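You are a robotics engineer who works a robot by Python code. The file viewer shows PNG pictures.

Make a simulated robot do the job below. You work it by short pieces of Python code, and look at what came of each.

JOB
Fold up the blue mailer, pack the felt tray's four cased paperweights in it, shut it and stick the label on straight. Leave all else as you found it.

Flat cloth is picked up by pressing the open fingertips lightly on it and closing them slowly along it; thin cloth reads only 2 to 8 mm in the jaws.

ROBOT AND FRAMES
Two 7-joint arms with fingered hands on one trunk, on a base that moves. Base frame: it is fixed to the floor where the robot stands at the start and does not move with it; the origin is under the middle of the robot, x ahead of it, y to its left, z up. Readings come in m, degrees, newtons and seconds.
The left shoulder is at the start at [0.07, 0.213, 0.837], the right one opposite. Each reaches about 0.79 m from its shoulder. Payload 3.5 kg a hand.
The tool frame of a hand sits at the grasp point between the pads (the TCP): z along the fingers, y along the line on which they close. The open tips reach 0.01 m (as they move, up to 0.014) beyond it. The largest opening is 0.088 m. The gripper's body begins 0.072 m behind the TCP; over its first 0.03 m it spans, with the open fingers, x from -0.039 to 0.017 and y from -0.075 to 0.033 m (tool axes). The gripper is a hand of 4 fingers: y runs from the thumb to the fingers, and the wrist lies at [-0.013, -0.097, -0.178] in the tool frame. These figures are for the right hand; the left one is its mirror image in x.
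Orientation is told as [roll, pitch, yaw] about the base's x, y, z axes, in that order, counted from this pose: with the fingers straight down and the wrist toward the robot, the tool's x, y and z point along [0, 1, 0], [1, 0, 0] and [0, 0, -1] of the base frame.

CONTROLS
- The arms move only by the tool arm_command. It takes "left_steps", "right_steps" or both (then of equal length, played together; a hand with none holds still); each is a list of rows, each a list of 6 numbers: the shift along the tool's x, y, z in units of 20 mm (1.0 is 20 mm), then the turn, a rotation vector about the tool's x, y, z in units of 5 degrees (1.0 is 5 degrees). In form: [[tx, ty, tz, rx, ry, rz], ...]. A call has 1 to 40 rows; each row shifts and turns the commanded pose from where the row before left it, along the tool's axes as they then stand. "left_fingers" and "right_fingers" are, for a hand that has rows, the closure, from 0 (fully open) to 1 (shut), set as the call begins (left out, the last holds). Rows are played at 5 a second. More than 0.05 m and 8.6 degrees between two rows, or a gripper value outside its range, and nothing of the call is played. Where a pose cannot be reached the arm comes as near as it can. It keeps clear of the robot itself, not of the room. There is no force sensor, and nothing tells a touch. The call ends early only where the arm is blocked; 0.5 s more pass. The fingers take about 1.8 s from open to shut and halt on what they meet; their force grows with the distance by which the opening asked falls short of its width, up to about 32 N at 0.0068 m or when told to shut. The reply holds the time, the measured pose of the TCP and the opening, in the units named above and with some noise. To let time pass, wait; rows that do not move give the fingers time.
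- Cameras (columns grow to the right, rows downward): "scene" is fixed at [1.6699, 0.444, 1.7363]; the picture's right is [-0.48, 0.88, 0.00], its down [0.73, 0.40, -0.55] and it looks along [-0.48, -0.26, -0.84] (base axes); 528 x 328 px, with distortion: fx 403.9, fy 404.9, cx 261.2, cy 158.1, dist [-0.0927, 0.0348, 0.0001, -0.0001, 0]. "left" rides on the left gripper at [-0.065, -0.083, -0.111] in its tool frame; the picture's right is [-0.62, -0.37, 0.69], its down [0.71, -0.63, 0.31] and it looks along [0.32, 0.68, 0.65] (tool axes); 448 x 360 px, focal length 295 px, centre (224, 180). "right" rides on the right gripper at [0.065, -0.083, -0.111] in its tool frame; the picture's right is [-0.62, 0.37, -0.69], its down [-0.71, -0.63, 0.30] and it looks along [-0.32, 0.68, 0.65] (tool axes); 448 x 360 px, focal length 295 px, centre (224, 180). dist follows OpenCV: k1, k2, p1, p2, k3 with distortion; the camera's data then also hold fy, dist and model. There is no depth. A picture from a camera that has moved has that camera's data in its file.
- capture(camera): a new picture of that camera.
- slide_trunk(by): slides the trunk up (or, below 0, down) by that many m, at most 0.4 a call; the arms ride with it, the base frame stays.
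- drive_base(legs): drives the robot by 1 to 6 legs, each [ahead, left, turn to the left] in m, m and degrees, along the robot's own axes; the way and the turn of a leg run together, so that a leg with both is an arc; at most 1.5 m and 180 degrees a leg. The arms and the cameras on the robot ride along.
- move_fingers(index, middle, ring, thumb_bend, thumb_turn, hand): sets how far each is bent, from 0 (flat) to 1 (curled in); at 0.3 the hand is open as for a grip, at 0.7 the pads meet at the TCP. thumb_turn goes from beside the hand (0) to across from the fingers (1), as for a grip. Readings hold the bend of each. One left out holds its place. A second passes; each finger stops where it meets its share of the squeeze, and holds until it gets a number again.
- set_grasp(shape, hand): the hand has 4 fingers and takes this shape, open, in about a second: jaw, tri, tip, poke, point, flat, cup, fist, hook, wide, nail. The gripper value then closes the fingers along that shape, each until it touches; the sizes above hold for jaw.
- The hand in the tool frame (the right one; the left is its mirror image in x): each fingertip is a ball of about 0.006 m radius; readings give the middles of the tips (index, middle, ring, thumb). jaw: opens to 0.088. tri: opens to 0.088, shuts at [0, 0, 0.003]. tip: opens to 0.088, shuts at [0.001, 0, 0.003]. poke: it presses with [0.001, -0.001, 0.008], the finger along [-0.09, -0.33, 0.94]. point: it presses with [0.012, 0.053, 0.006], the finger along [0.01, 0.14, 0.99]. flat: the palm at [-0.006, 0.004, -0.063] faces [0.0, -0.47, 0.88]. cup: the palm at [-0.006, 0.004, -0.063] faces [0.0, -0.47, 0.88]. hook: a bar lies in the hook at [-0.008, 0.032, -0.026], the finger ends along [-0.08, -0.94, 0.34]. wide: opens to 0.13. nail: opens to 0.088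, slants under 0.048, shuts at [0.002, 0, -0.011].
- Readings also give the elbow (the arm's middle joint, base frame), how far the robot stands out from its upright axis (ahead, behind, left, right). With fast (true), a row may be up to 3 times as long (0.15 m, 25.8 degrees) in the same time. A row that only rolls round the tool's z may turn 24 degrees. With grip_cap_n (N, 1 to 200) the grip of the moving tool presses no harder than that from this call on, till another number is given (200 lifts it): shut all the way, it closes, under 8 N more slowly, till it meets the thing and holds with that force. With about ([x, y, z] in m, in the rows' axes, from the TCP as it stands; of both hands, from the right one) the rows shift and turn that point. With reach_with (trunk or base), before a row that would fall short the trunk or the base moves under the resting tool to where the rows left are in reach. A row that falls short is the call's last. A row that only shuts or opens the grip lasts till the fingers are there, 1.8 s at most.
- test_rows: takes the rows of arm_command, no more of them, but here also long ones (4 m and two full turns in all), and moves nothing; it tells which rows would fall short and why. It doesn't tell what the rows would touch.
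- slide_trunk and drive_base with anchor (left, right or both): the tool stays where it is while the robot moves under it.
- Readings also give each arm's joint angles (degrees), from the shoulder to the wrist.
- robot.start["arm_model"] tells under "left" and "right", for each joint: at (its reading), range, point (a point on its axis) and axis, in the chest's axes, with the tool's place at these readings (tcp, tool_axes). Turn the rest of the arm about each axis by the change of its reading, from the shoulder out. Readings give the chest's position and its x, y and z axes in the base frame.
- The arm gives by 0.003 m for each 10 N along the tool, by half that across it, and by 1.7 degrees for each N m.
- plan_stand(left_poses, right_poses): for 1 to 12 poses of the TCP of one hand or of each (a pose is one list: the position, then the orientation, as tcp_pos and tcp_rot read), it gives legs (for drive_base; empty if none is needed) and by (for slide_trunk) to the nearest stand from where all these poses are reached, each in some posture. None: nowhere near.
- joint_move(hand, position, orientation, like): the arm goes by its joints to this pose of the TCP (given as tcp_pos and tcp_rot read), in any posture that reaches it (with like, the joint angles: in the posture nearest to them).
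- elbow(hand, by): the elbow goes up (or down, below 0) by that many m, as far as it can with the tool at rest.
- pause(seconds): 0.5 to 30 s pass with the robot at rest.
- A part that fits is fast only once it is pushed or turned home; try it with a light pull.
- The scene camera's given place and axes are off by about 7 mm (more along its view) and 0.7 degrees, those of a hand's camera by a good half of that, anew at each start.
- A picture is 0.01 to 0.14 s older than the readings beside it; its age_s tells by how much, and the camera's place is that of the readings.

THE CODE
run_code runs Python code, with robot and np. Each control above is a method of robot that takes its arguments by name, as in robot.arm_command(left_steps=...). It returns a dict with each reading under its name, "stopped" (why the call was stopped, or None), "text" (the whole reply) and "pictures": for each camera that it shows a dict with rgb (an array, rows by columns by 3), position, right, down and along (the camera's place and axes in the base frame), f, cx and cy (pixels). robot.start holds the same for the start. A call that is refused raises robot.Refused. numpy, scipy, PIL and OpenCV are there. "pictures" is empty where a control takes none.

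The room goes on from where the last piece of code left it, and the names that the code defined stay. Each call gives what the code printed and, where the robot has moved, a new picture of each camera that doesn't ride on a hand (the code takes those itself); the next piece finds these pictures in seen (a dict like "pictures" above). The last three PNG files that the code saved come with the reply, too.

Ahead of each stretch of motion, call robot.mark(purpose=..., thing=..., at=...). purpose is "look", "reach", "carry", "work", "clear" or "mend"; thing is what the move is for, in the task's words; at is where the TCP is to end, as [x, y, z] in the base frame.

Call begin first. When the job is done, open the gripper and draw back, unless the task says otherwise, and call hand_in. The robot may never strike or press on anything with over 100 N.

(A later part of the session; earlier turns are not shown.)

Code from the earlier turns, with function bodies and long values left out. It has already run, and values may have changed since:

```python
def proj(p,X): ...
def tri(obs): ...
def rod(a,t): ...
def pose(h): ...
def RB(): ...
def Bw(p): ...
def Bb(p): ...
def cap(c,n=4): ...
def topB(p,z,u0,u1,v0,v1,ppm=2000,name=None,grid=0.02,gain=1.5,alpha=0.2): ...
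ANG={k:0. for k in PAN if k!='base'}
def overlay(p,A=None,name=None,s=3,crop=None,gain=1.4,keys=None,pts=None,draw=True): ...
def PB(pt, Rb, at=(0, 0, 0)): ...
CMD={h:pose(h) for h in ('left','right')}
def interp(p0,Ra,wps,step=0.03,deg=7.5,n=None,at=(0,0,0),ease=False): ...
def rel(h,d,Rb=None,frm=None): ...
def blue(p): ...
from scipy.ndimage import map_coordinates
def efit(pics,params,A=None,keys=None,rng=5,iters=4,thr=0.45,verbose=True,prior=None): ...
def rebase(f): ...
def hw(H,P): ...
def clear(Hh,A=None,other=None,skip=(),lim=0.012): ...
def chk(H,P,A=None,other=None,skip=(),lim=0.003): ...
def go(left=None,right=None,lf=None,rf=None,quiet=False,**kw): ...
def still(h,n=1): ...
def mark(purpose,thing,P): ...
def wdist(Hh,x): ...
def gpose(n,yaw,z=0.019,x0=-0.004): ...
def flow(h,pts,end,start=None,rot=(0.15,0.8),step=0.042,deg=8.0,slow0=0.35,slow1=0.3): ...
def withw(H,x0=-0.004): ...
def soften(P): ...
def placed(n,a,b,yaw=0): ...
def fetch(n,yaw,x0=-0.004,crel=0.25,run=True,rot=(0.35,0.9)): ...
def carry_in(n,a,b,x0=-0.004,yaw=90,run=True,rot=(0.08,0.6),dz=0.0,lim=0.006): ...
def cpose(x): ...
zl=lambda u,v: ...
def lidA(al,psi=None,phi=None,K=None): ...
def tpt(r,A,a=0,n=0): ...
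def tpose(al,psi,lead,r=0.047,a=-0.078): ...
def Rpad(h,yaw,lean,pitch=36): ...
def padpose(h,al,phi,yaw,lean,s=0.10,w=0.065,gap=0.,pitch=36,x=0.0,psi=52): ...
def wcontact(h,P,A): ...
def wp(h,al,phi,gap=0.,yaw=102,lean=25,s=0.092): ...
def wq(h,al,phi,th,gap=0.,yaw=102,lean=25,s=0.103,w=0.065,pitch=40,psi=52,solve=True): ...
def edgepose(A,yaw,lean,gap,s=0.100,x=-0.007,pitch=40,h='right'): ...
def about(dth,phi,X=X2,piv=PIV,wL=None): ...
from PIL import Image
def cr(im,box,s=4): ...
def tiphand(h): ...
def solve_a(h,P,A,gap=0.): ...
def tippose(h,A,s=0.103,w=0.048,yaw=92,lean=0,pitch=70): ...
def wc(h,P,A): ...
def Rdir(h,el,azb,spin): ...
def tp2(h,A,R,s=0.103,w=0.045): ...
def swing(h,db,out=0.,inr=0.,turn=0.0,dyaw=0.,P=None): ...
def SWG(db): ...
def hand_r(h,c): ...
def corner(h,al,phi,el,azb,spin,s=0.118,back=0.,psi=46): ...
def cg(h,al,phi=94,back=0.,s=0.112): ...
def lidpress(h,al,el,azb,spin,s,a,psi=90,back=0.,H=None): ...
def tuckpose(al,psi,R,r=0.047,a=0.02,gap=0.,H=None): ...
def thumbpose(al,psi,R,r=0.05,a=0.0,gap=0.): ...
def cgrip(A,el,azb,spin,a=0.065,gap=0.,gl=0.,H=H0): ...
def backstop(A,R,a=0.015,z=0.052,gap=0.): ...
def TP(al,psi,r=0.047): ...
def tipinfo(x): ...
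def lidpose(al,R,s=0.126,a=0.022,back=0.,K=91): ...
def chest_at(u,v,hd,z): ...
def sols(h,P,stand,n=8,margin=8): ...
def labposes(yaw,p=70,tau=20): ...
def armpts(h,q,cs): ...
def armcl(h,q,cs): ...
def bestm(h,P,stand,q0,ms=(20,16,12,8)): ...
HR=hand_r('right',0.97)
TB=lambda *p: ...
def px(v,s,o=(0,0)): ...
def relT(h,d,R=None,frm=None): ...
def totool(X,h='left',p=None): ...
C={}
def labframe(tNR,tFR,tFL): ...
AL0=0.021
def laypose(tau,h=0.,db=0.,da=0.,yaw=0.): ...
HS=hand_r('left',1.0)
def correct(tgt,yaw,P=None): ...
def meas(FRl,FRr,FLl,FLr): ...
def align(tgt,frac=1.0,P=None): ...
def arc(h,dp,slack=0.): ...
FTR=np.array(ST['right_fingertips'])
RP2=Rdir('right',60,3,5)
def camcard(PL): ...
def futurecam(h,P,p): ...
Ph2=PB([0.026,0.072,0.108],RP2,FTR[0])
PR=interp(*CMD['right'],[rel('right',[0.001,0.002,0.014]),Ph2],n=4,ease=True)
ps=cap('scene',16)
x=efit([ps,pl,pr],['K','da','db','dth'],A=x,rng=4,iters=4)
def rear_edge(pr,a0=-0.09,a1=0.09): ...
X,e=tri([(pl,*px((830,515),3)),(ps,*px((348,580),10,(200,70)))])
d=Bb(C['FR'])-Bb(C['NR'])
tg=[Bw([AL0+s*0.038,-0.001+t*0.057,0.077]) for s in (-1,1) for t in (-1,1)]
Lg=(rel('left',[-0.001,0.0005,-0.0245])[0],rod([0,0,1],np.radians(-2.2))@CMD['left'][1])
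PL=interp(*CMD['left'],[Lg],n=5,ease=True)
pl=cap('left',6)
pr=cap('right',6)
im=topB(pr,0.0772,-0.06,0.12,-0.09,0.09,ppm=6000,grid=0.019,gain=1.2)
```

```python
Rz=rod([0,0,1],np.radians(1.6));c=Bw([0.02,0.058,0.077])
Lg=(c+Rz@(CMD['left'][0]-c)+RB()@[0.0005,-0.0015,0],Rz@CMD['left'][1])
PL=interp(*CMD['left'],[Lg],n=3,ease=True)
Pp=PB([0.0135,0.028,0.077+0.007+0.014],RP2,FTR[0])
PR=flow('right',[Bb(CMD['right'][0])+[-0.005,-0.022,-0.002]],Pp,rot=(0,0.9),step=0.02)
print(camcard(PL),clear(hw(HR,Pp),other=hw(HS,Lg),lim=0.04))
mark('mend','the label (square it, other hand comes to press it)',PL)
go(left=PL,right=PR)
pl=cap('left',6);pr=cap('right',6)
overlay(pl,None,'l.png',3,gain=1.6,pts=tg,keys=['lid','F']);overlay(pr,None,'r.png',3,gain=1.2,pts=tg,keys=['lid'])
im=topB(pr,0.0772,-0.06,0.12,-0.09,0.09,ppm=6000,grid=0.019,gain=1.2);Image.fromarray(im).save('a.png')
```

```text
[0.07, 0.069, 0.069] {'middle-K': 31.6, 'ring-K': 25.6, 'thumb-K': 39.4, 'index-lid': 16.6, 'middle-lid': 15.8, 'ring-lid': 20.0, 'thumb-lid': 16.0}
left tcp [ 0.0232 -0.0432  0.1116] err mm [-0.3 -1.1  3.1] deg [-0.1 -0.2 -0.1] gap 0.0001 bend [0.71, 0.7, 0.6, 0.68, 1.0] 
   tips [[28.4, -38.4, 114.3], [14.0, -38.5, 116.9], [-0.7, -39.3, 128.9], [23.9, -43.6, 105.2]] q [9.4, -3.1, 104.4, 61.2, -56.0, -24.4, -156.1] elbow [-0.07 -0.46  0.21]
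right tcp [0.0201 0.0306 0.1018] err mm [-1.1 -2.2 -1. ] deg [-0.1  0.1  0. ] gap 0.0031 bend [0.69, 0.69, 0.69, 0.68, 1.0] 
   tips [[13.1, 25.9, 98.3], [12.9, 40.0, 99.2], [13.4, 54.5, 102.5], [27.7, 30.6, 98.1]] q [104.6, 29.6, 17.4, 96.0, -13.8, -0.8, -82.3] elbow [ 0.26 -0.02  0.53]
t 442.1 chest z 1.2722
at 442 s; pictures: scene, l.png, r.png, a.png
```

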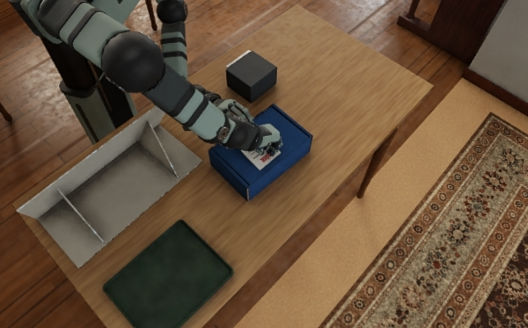

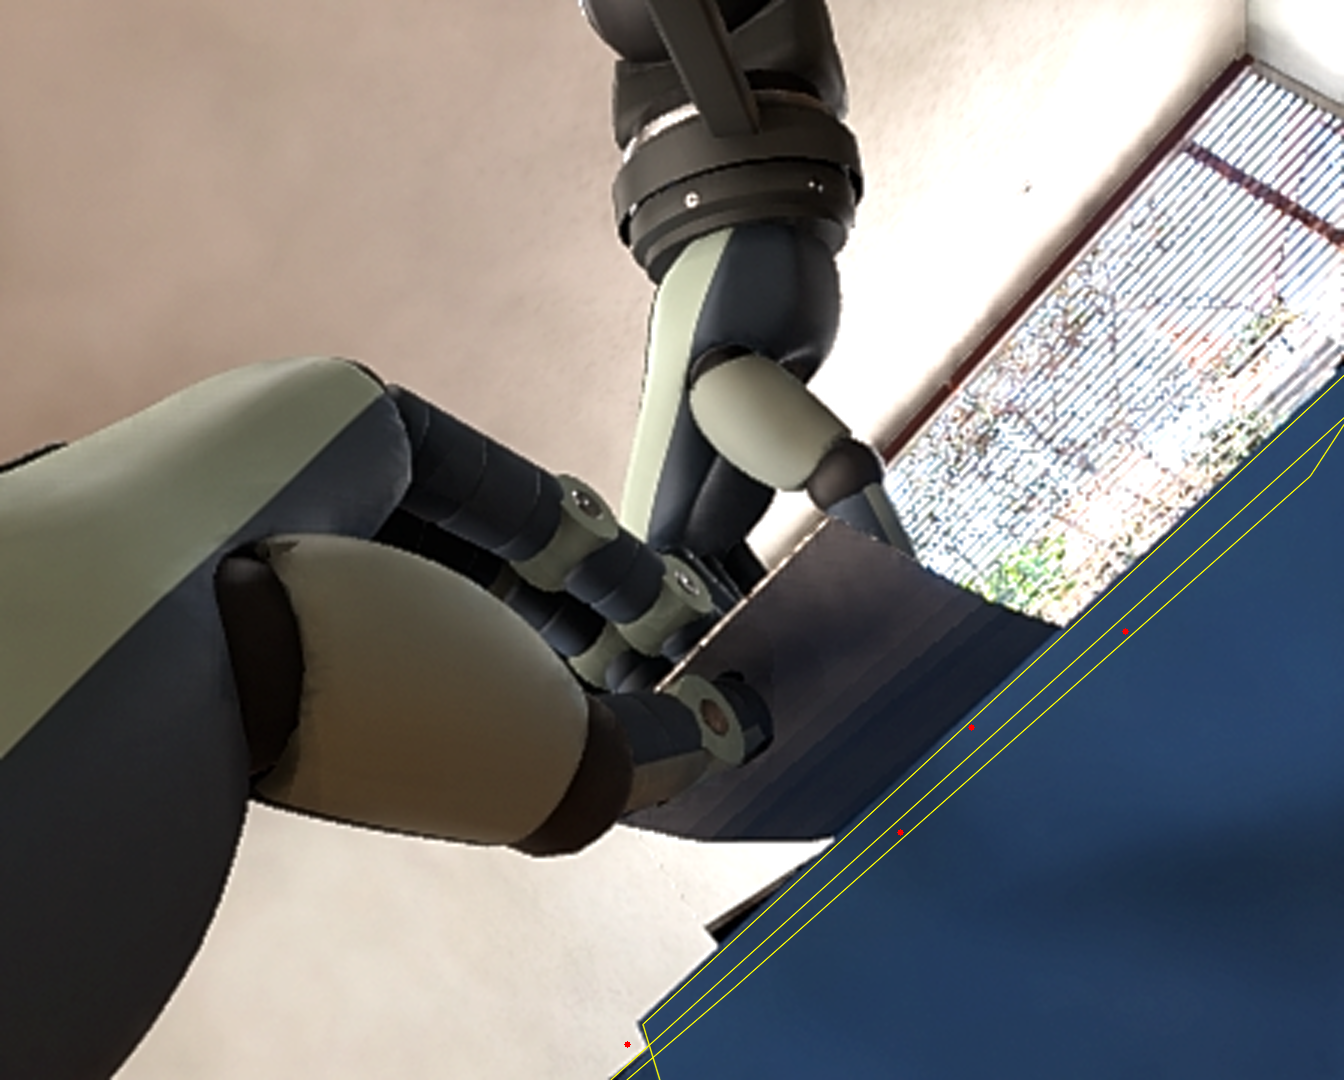

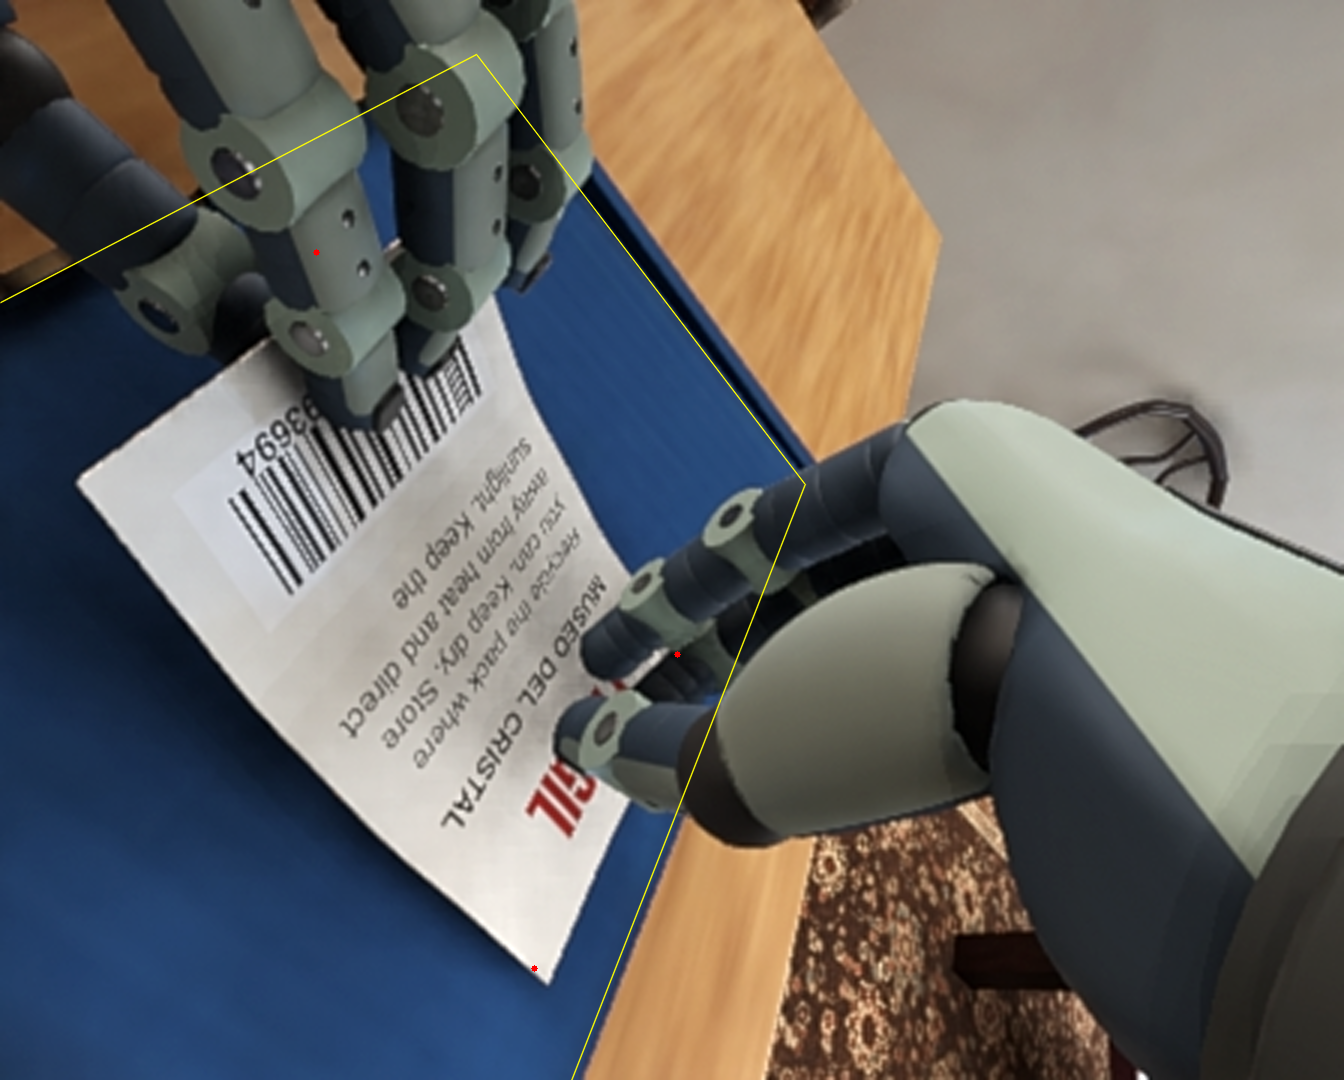

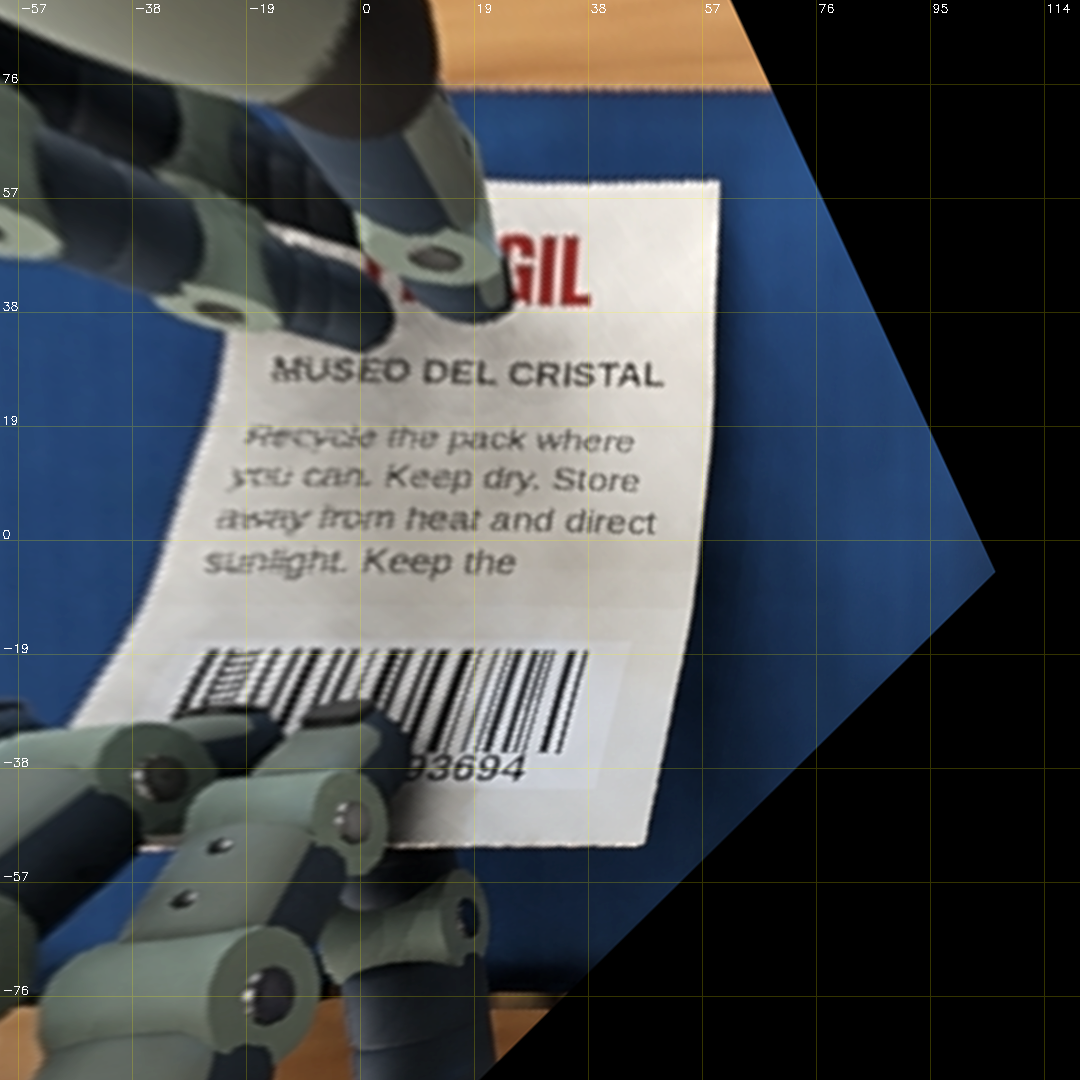

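```python
PR=interp(*CMD['right'],[rel('right',[0,0,-0.016])],n=4,ease=True)
mark('work','the label (press its far part on)',PR)
go(right=PR)
pl=cap('left',6);pr=cap('right',6)
overlay(pl,None,'l.png',3,gain=1.6,pts=tg,keys=['lid','F']);overlay(pr,None,'r.png',3,gain=1.2,pts=tg,keys=['lid'])
im=topB(pr,0.0772,-0.06,0.12,-0.09,0.09,ppm=6000,grid=0.019,gain=1.2);Image.fromarray(im).save('a.png')
```

```text
left tcp [ 0.0233 -0.0434  0.1116] err mm [-0.3 -1.3  3.1] deg [-0.1 -0.1 -0.1] gap 0.0001 bend [0.71, 0.7, 0.6, 0.68, 1.0] 
   tips [[28.5, -38.6, 114.3], [14.1, -38.7, 116.9], [-0.6, -39.5, 128.9], [23.9, -43.8, 105.2]] q [9.4, -3.1, 104.5, 61.1, -56.0, -24.4, -156.1] elbow [-0.07 -0.46  0.21]
right tcp [0.0207 0.033  0.0881] err mm [-0.5  0.1  1.3] deg [-0.1  0.   0.1] gap 0.0031 bend [0.69, 0.69, 0.69, 0.68, 1.0] 
   tips [[13.7, 28.2, 84.6], [13.5, 42.3, 85.5], [14.0, 56.8, 88.7], [28.3, 32.9, 84.4]] q [102.0, 29.0, 17.7, 93.8, -14.8, -0.6, -82.5] elbow [ 0.26 -0.01  0.52]
t 443.2 chest z 1.271
at 443 s; pictures: scene, l.png, r.png, a.png
```

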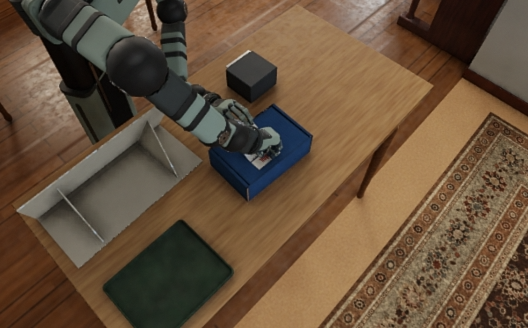

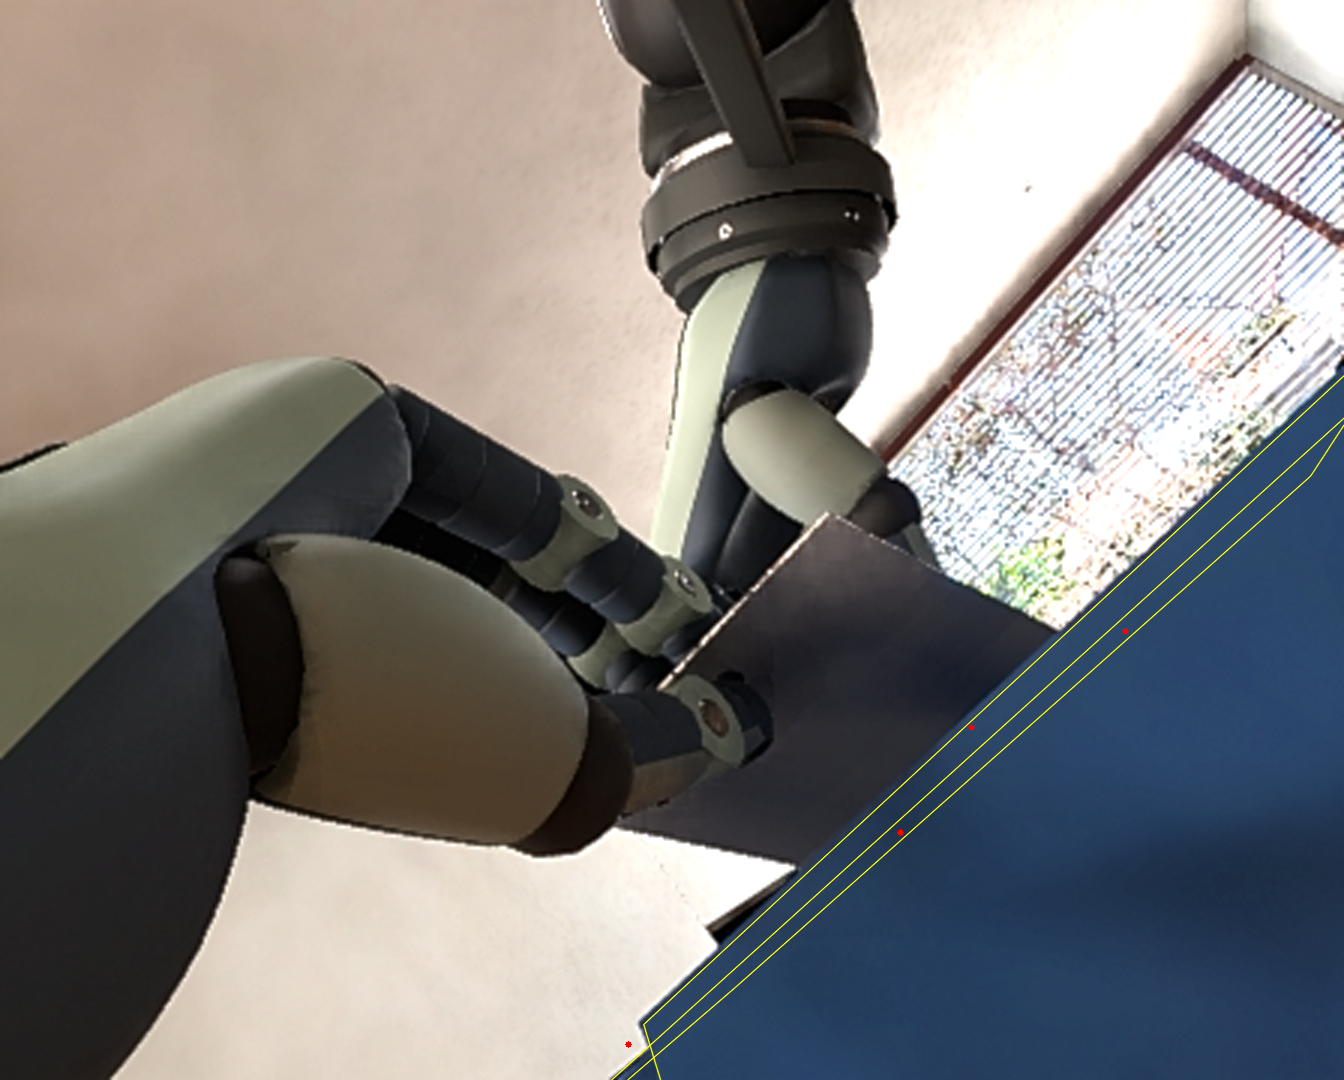

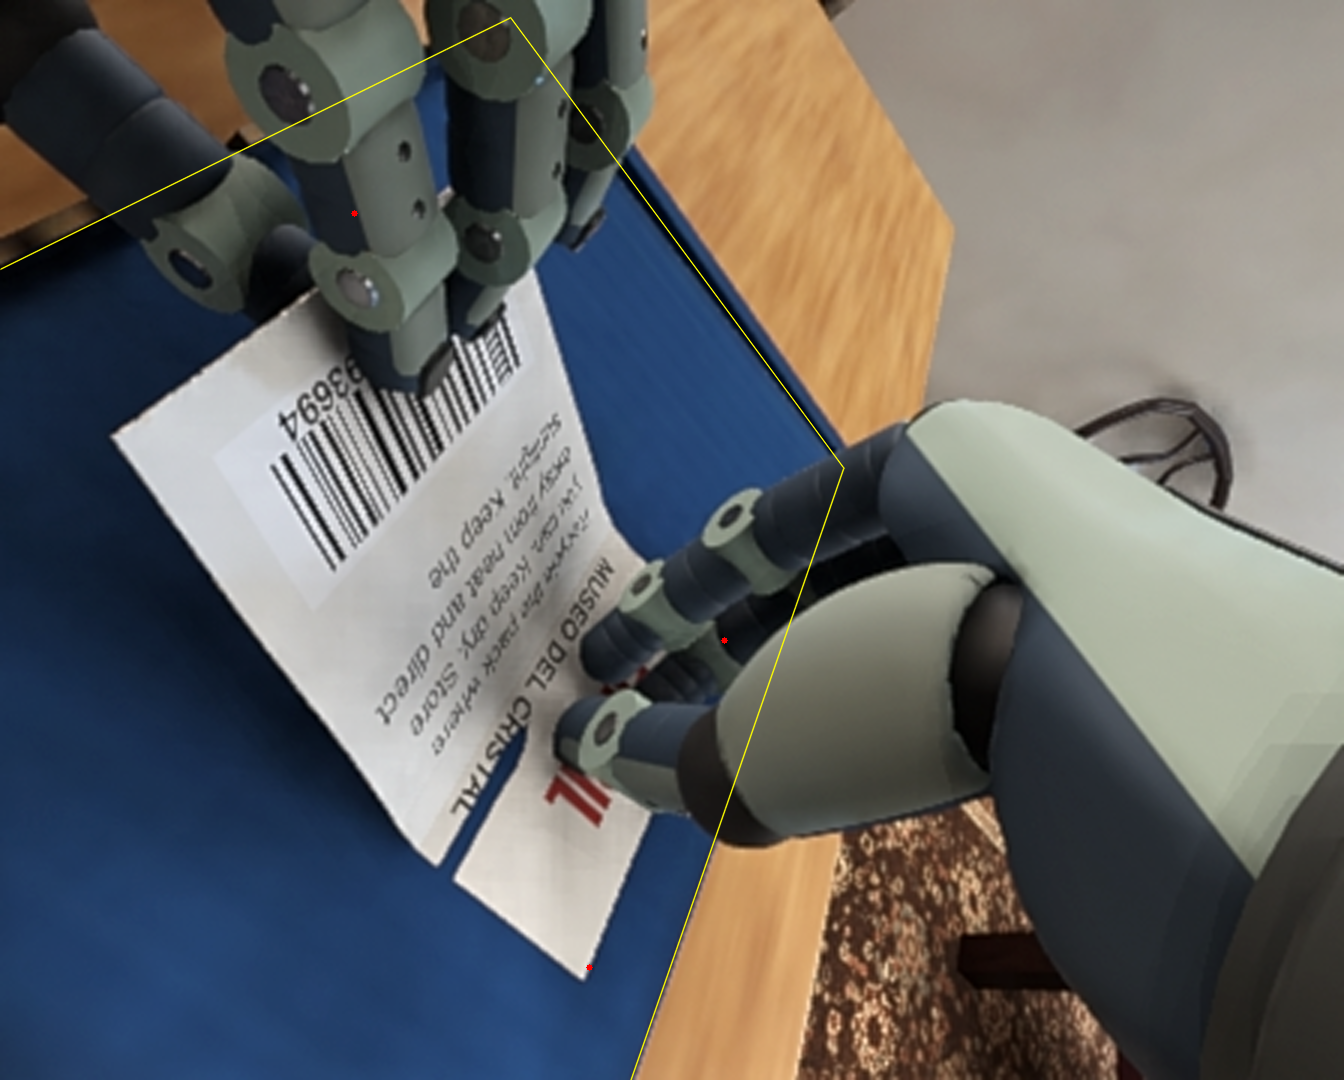

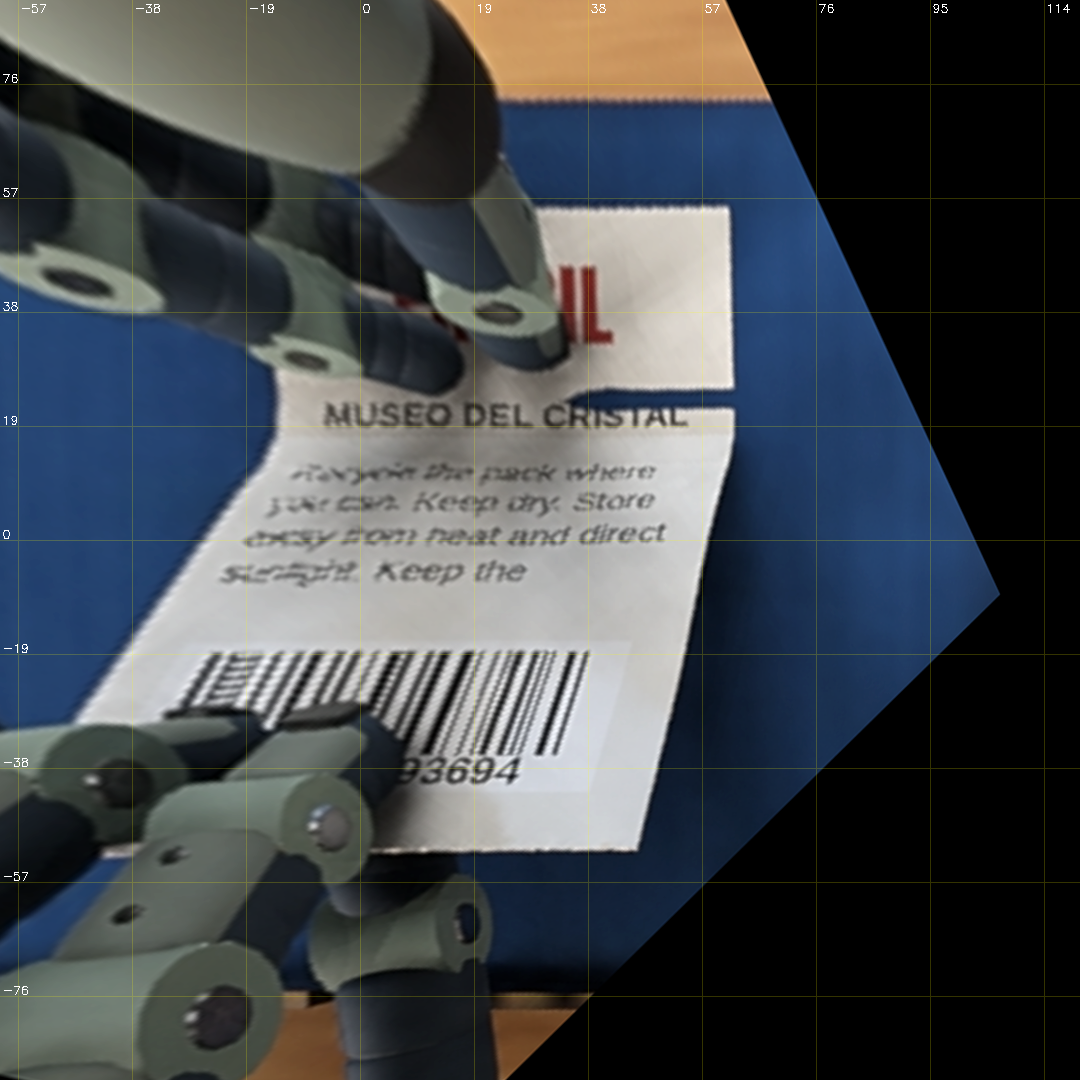

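```python
mark('clear','the label (open the pinch)',CMD['left'])
go(left=still('left',1),lf=0.8)
pl=cap('left',6);pr=cap('right',6)
overlay(pl,None,'l.png',3,gain=1.8,pts=tg,keys=['F']);overlay(pr,None,'r.png',3,gain=1.2,pts=tg,keys=['lid'])
im=topB(pr,0.0772,-0.06,0.12,-0.09,0.09,ppm=6000,grid=0.019,gain=1.2);Image.fromarray(im).save('a.png')
```

```text
left tcp [ 0.0232 -0.0432  0.1117] err mm [-0.3 -1.1  3.2] deg [-0.1 -0.1 -0.1] gap 0.0236 bend [0.63, 0.62, 0.56, 0.57, 1.0] 
   tips [[28.1, -34.5, 123.7], [14.0, -36.0, 124.6], [-0.3, -37.0, 133.2], [23.8, -48.4, 92.1]] q [9.4, -3.1, 104.5, 61.2, -56.0, -24.4, -156.1] elbow [-0.07 -0.46  0.21]
right tcp [0.0202 0.0333 0.0893] err mm [-1.   0.4  2.5] deg [-0.1  0.3  0.2] gap 0.0018 bend [0.69, 0.69, 0.69, 0.69, 1.0] 
   tips [[14.1, 29.2, 84.9], [12.9, 42.6, 86.8], [13.4, 57.1, 90.0], [27.8, 33.2, 85.6]] q [102.0, 29.0, 17.7, 93.7, -14.9, -0.7, -82.5] elbow [ 0.26 -0.01  0.52]
t 444.9 chest z 1.2709
at 445 s; pictures: scene, l.png, r.png, a.png
```

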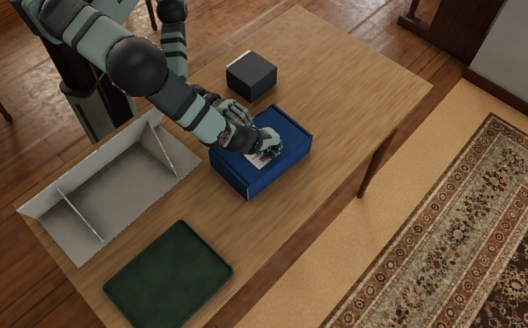

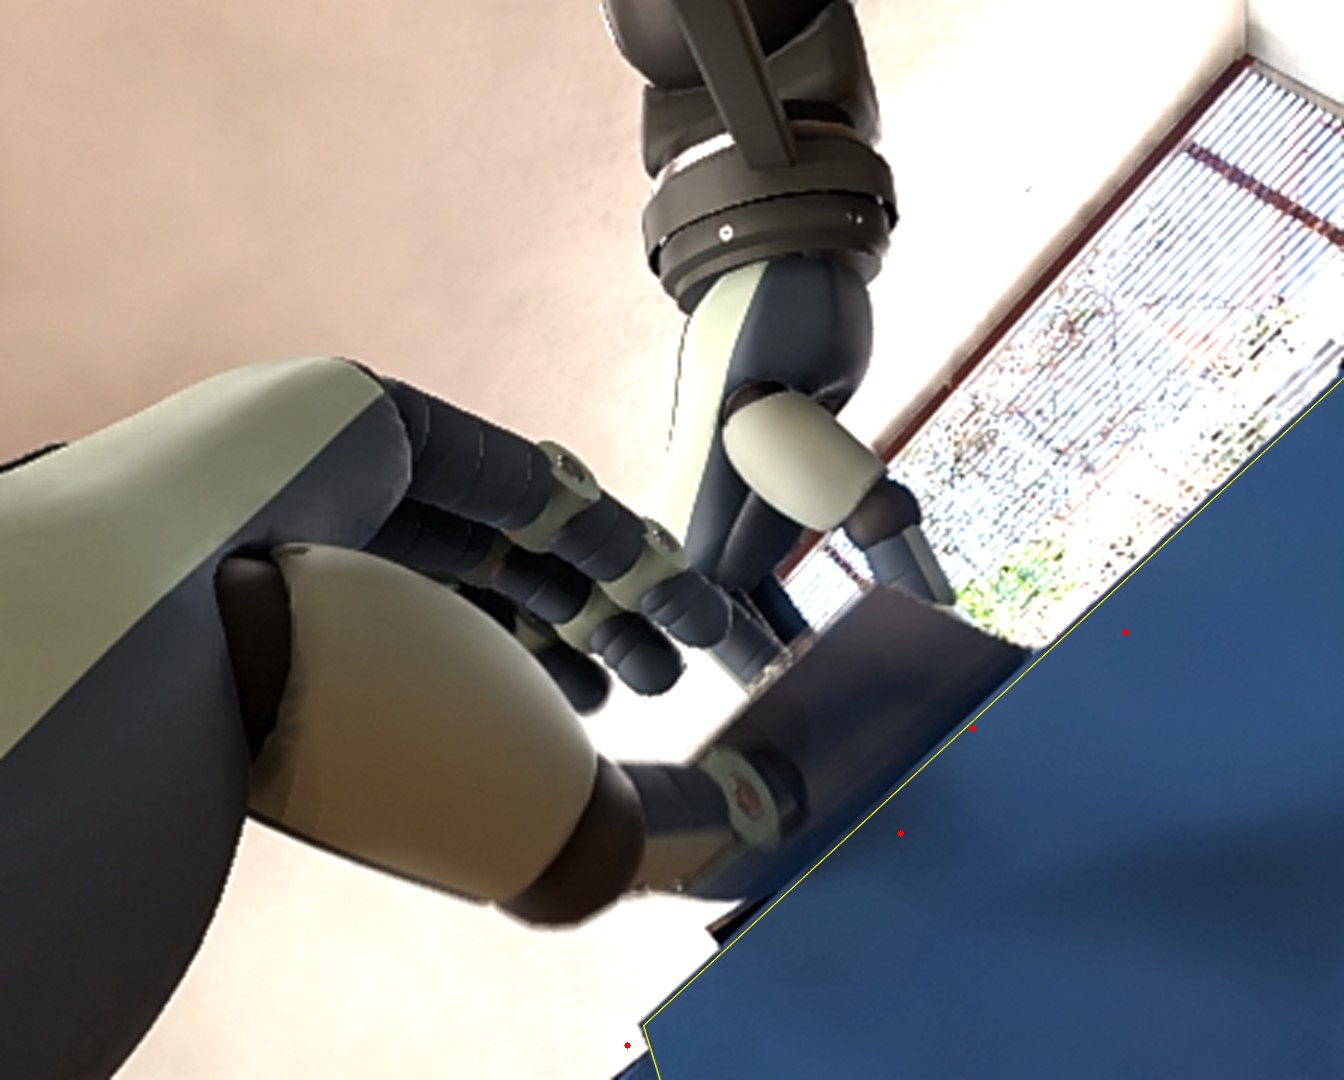

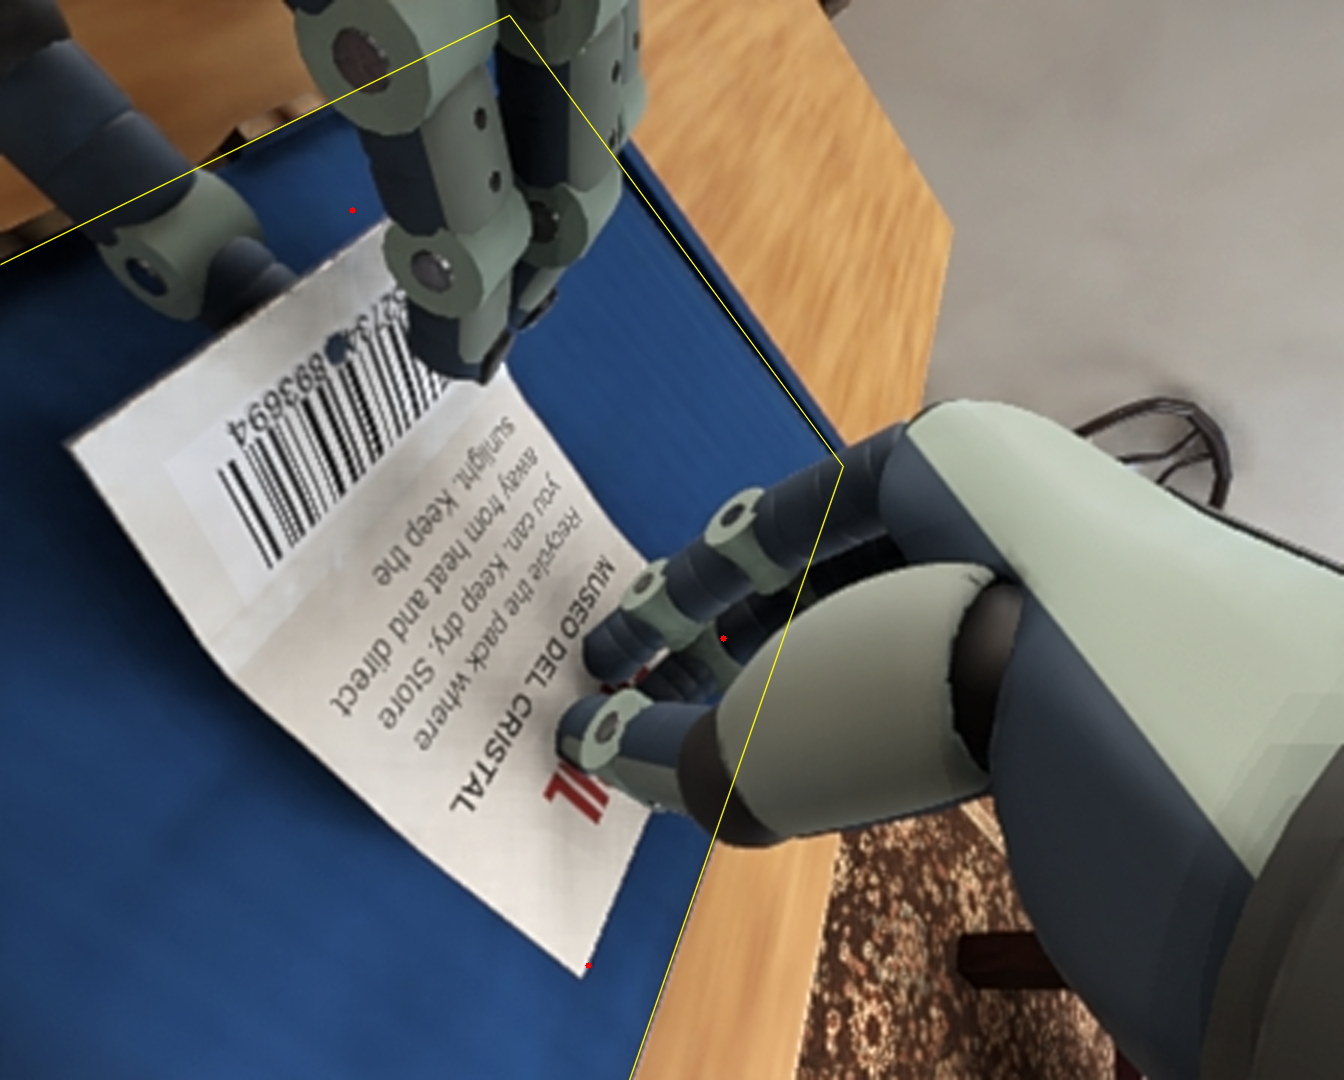

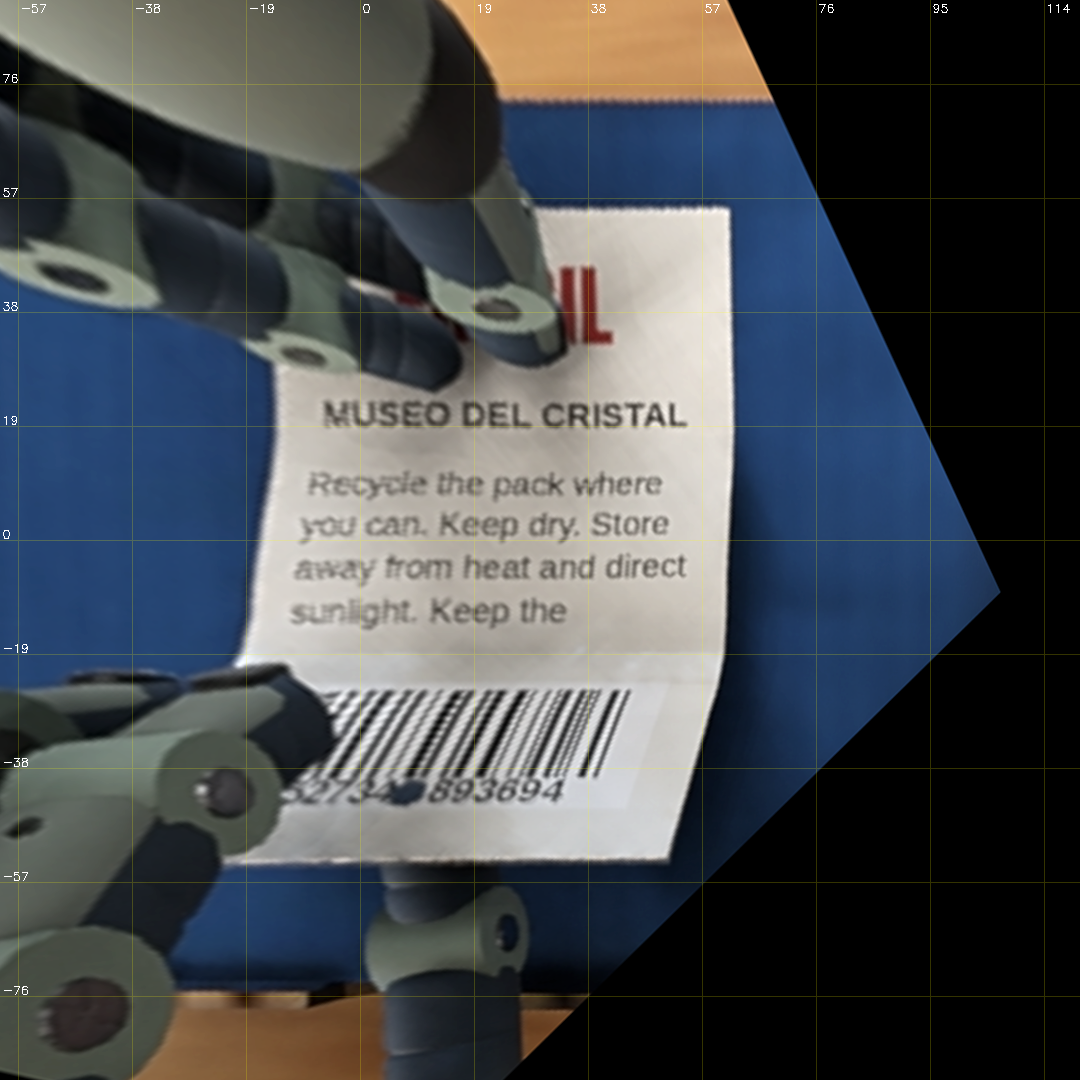

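```python
PR=[rel('right',[0,0,-0.0015])]
PL=still('left',1)+interp(*CMD['left'],[rel('left',[-0.003,-0.014,0.0005])],n=4)
print(camcard(PL))
mark('clear','the label (draw the thumb out from under it)',PL)
go(left=PL,right=PR)
pl=cap('left',6);pr=cap('right',6)
overlay(pl,None,'l.png',3,gain=1.8,pts=tg,keys=['F']);overlay(pr,None,'r.png',3,gain=1.2,pts=tg,keys=['lid'])
im=topB(pr,0.0772,-0.06,0.12,-0.09,0.09,ppm=6000,grid=0.019,gain=1.2);Image.fromarray(im).save('a.png')
```

```text
[0.069, 0.066, 0.063, 0.061, 0.059]
left tcp [ 0.021  -0.0587  0.1125] err mm [ 0.4 -2.6  3.5] deg [-0.1 -0.1 -0.1] gap 0.0181 bend [0.63, 0.62, 0.62, 0.62, 1.0] 
   tips [[25.9, -50.0, 124.5], [11.8, -51.5, 125.4], [-2.1, -55.7, 128.2], [20.7, -61.4, 96.9]] q [8.5, -0.2, 102.9, 65.3, -57.2, -23.3, -156.8] elbow [-0.08 -0.47  0.2 ]
right tcp [0.0208 0.0315 0.0889] err mm [-0.4 -1.4  3.6] deg [-0.3  0.   0.1] gap 0.0021 bend [0.7, 0.69, 0.69, 0.71, 1.0] 
   tips [[13.2, 26.4, 86.2], [13.4, 40.9, 86.4], [14.0, 55.3, 89.5], [28.4, 30.2, 85.9]] q [101.8, 28.9, 17.7, 93.6, -14.9, -0.8, -82.4] elbow [ 0.26 -0.01  0.52]
t 447.1 chest z 1.2725
at 447 s; pictures: scene, l.png, r.png, a.png
```

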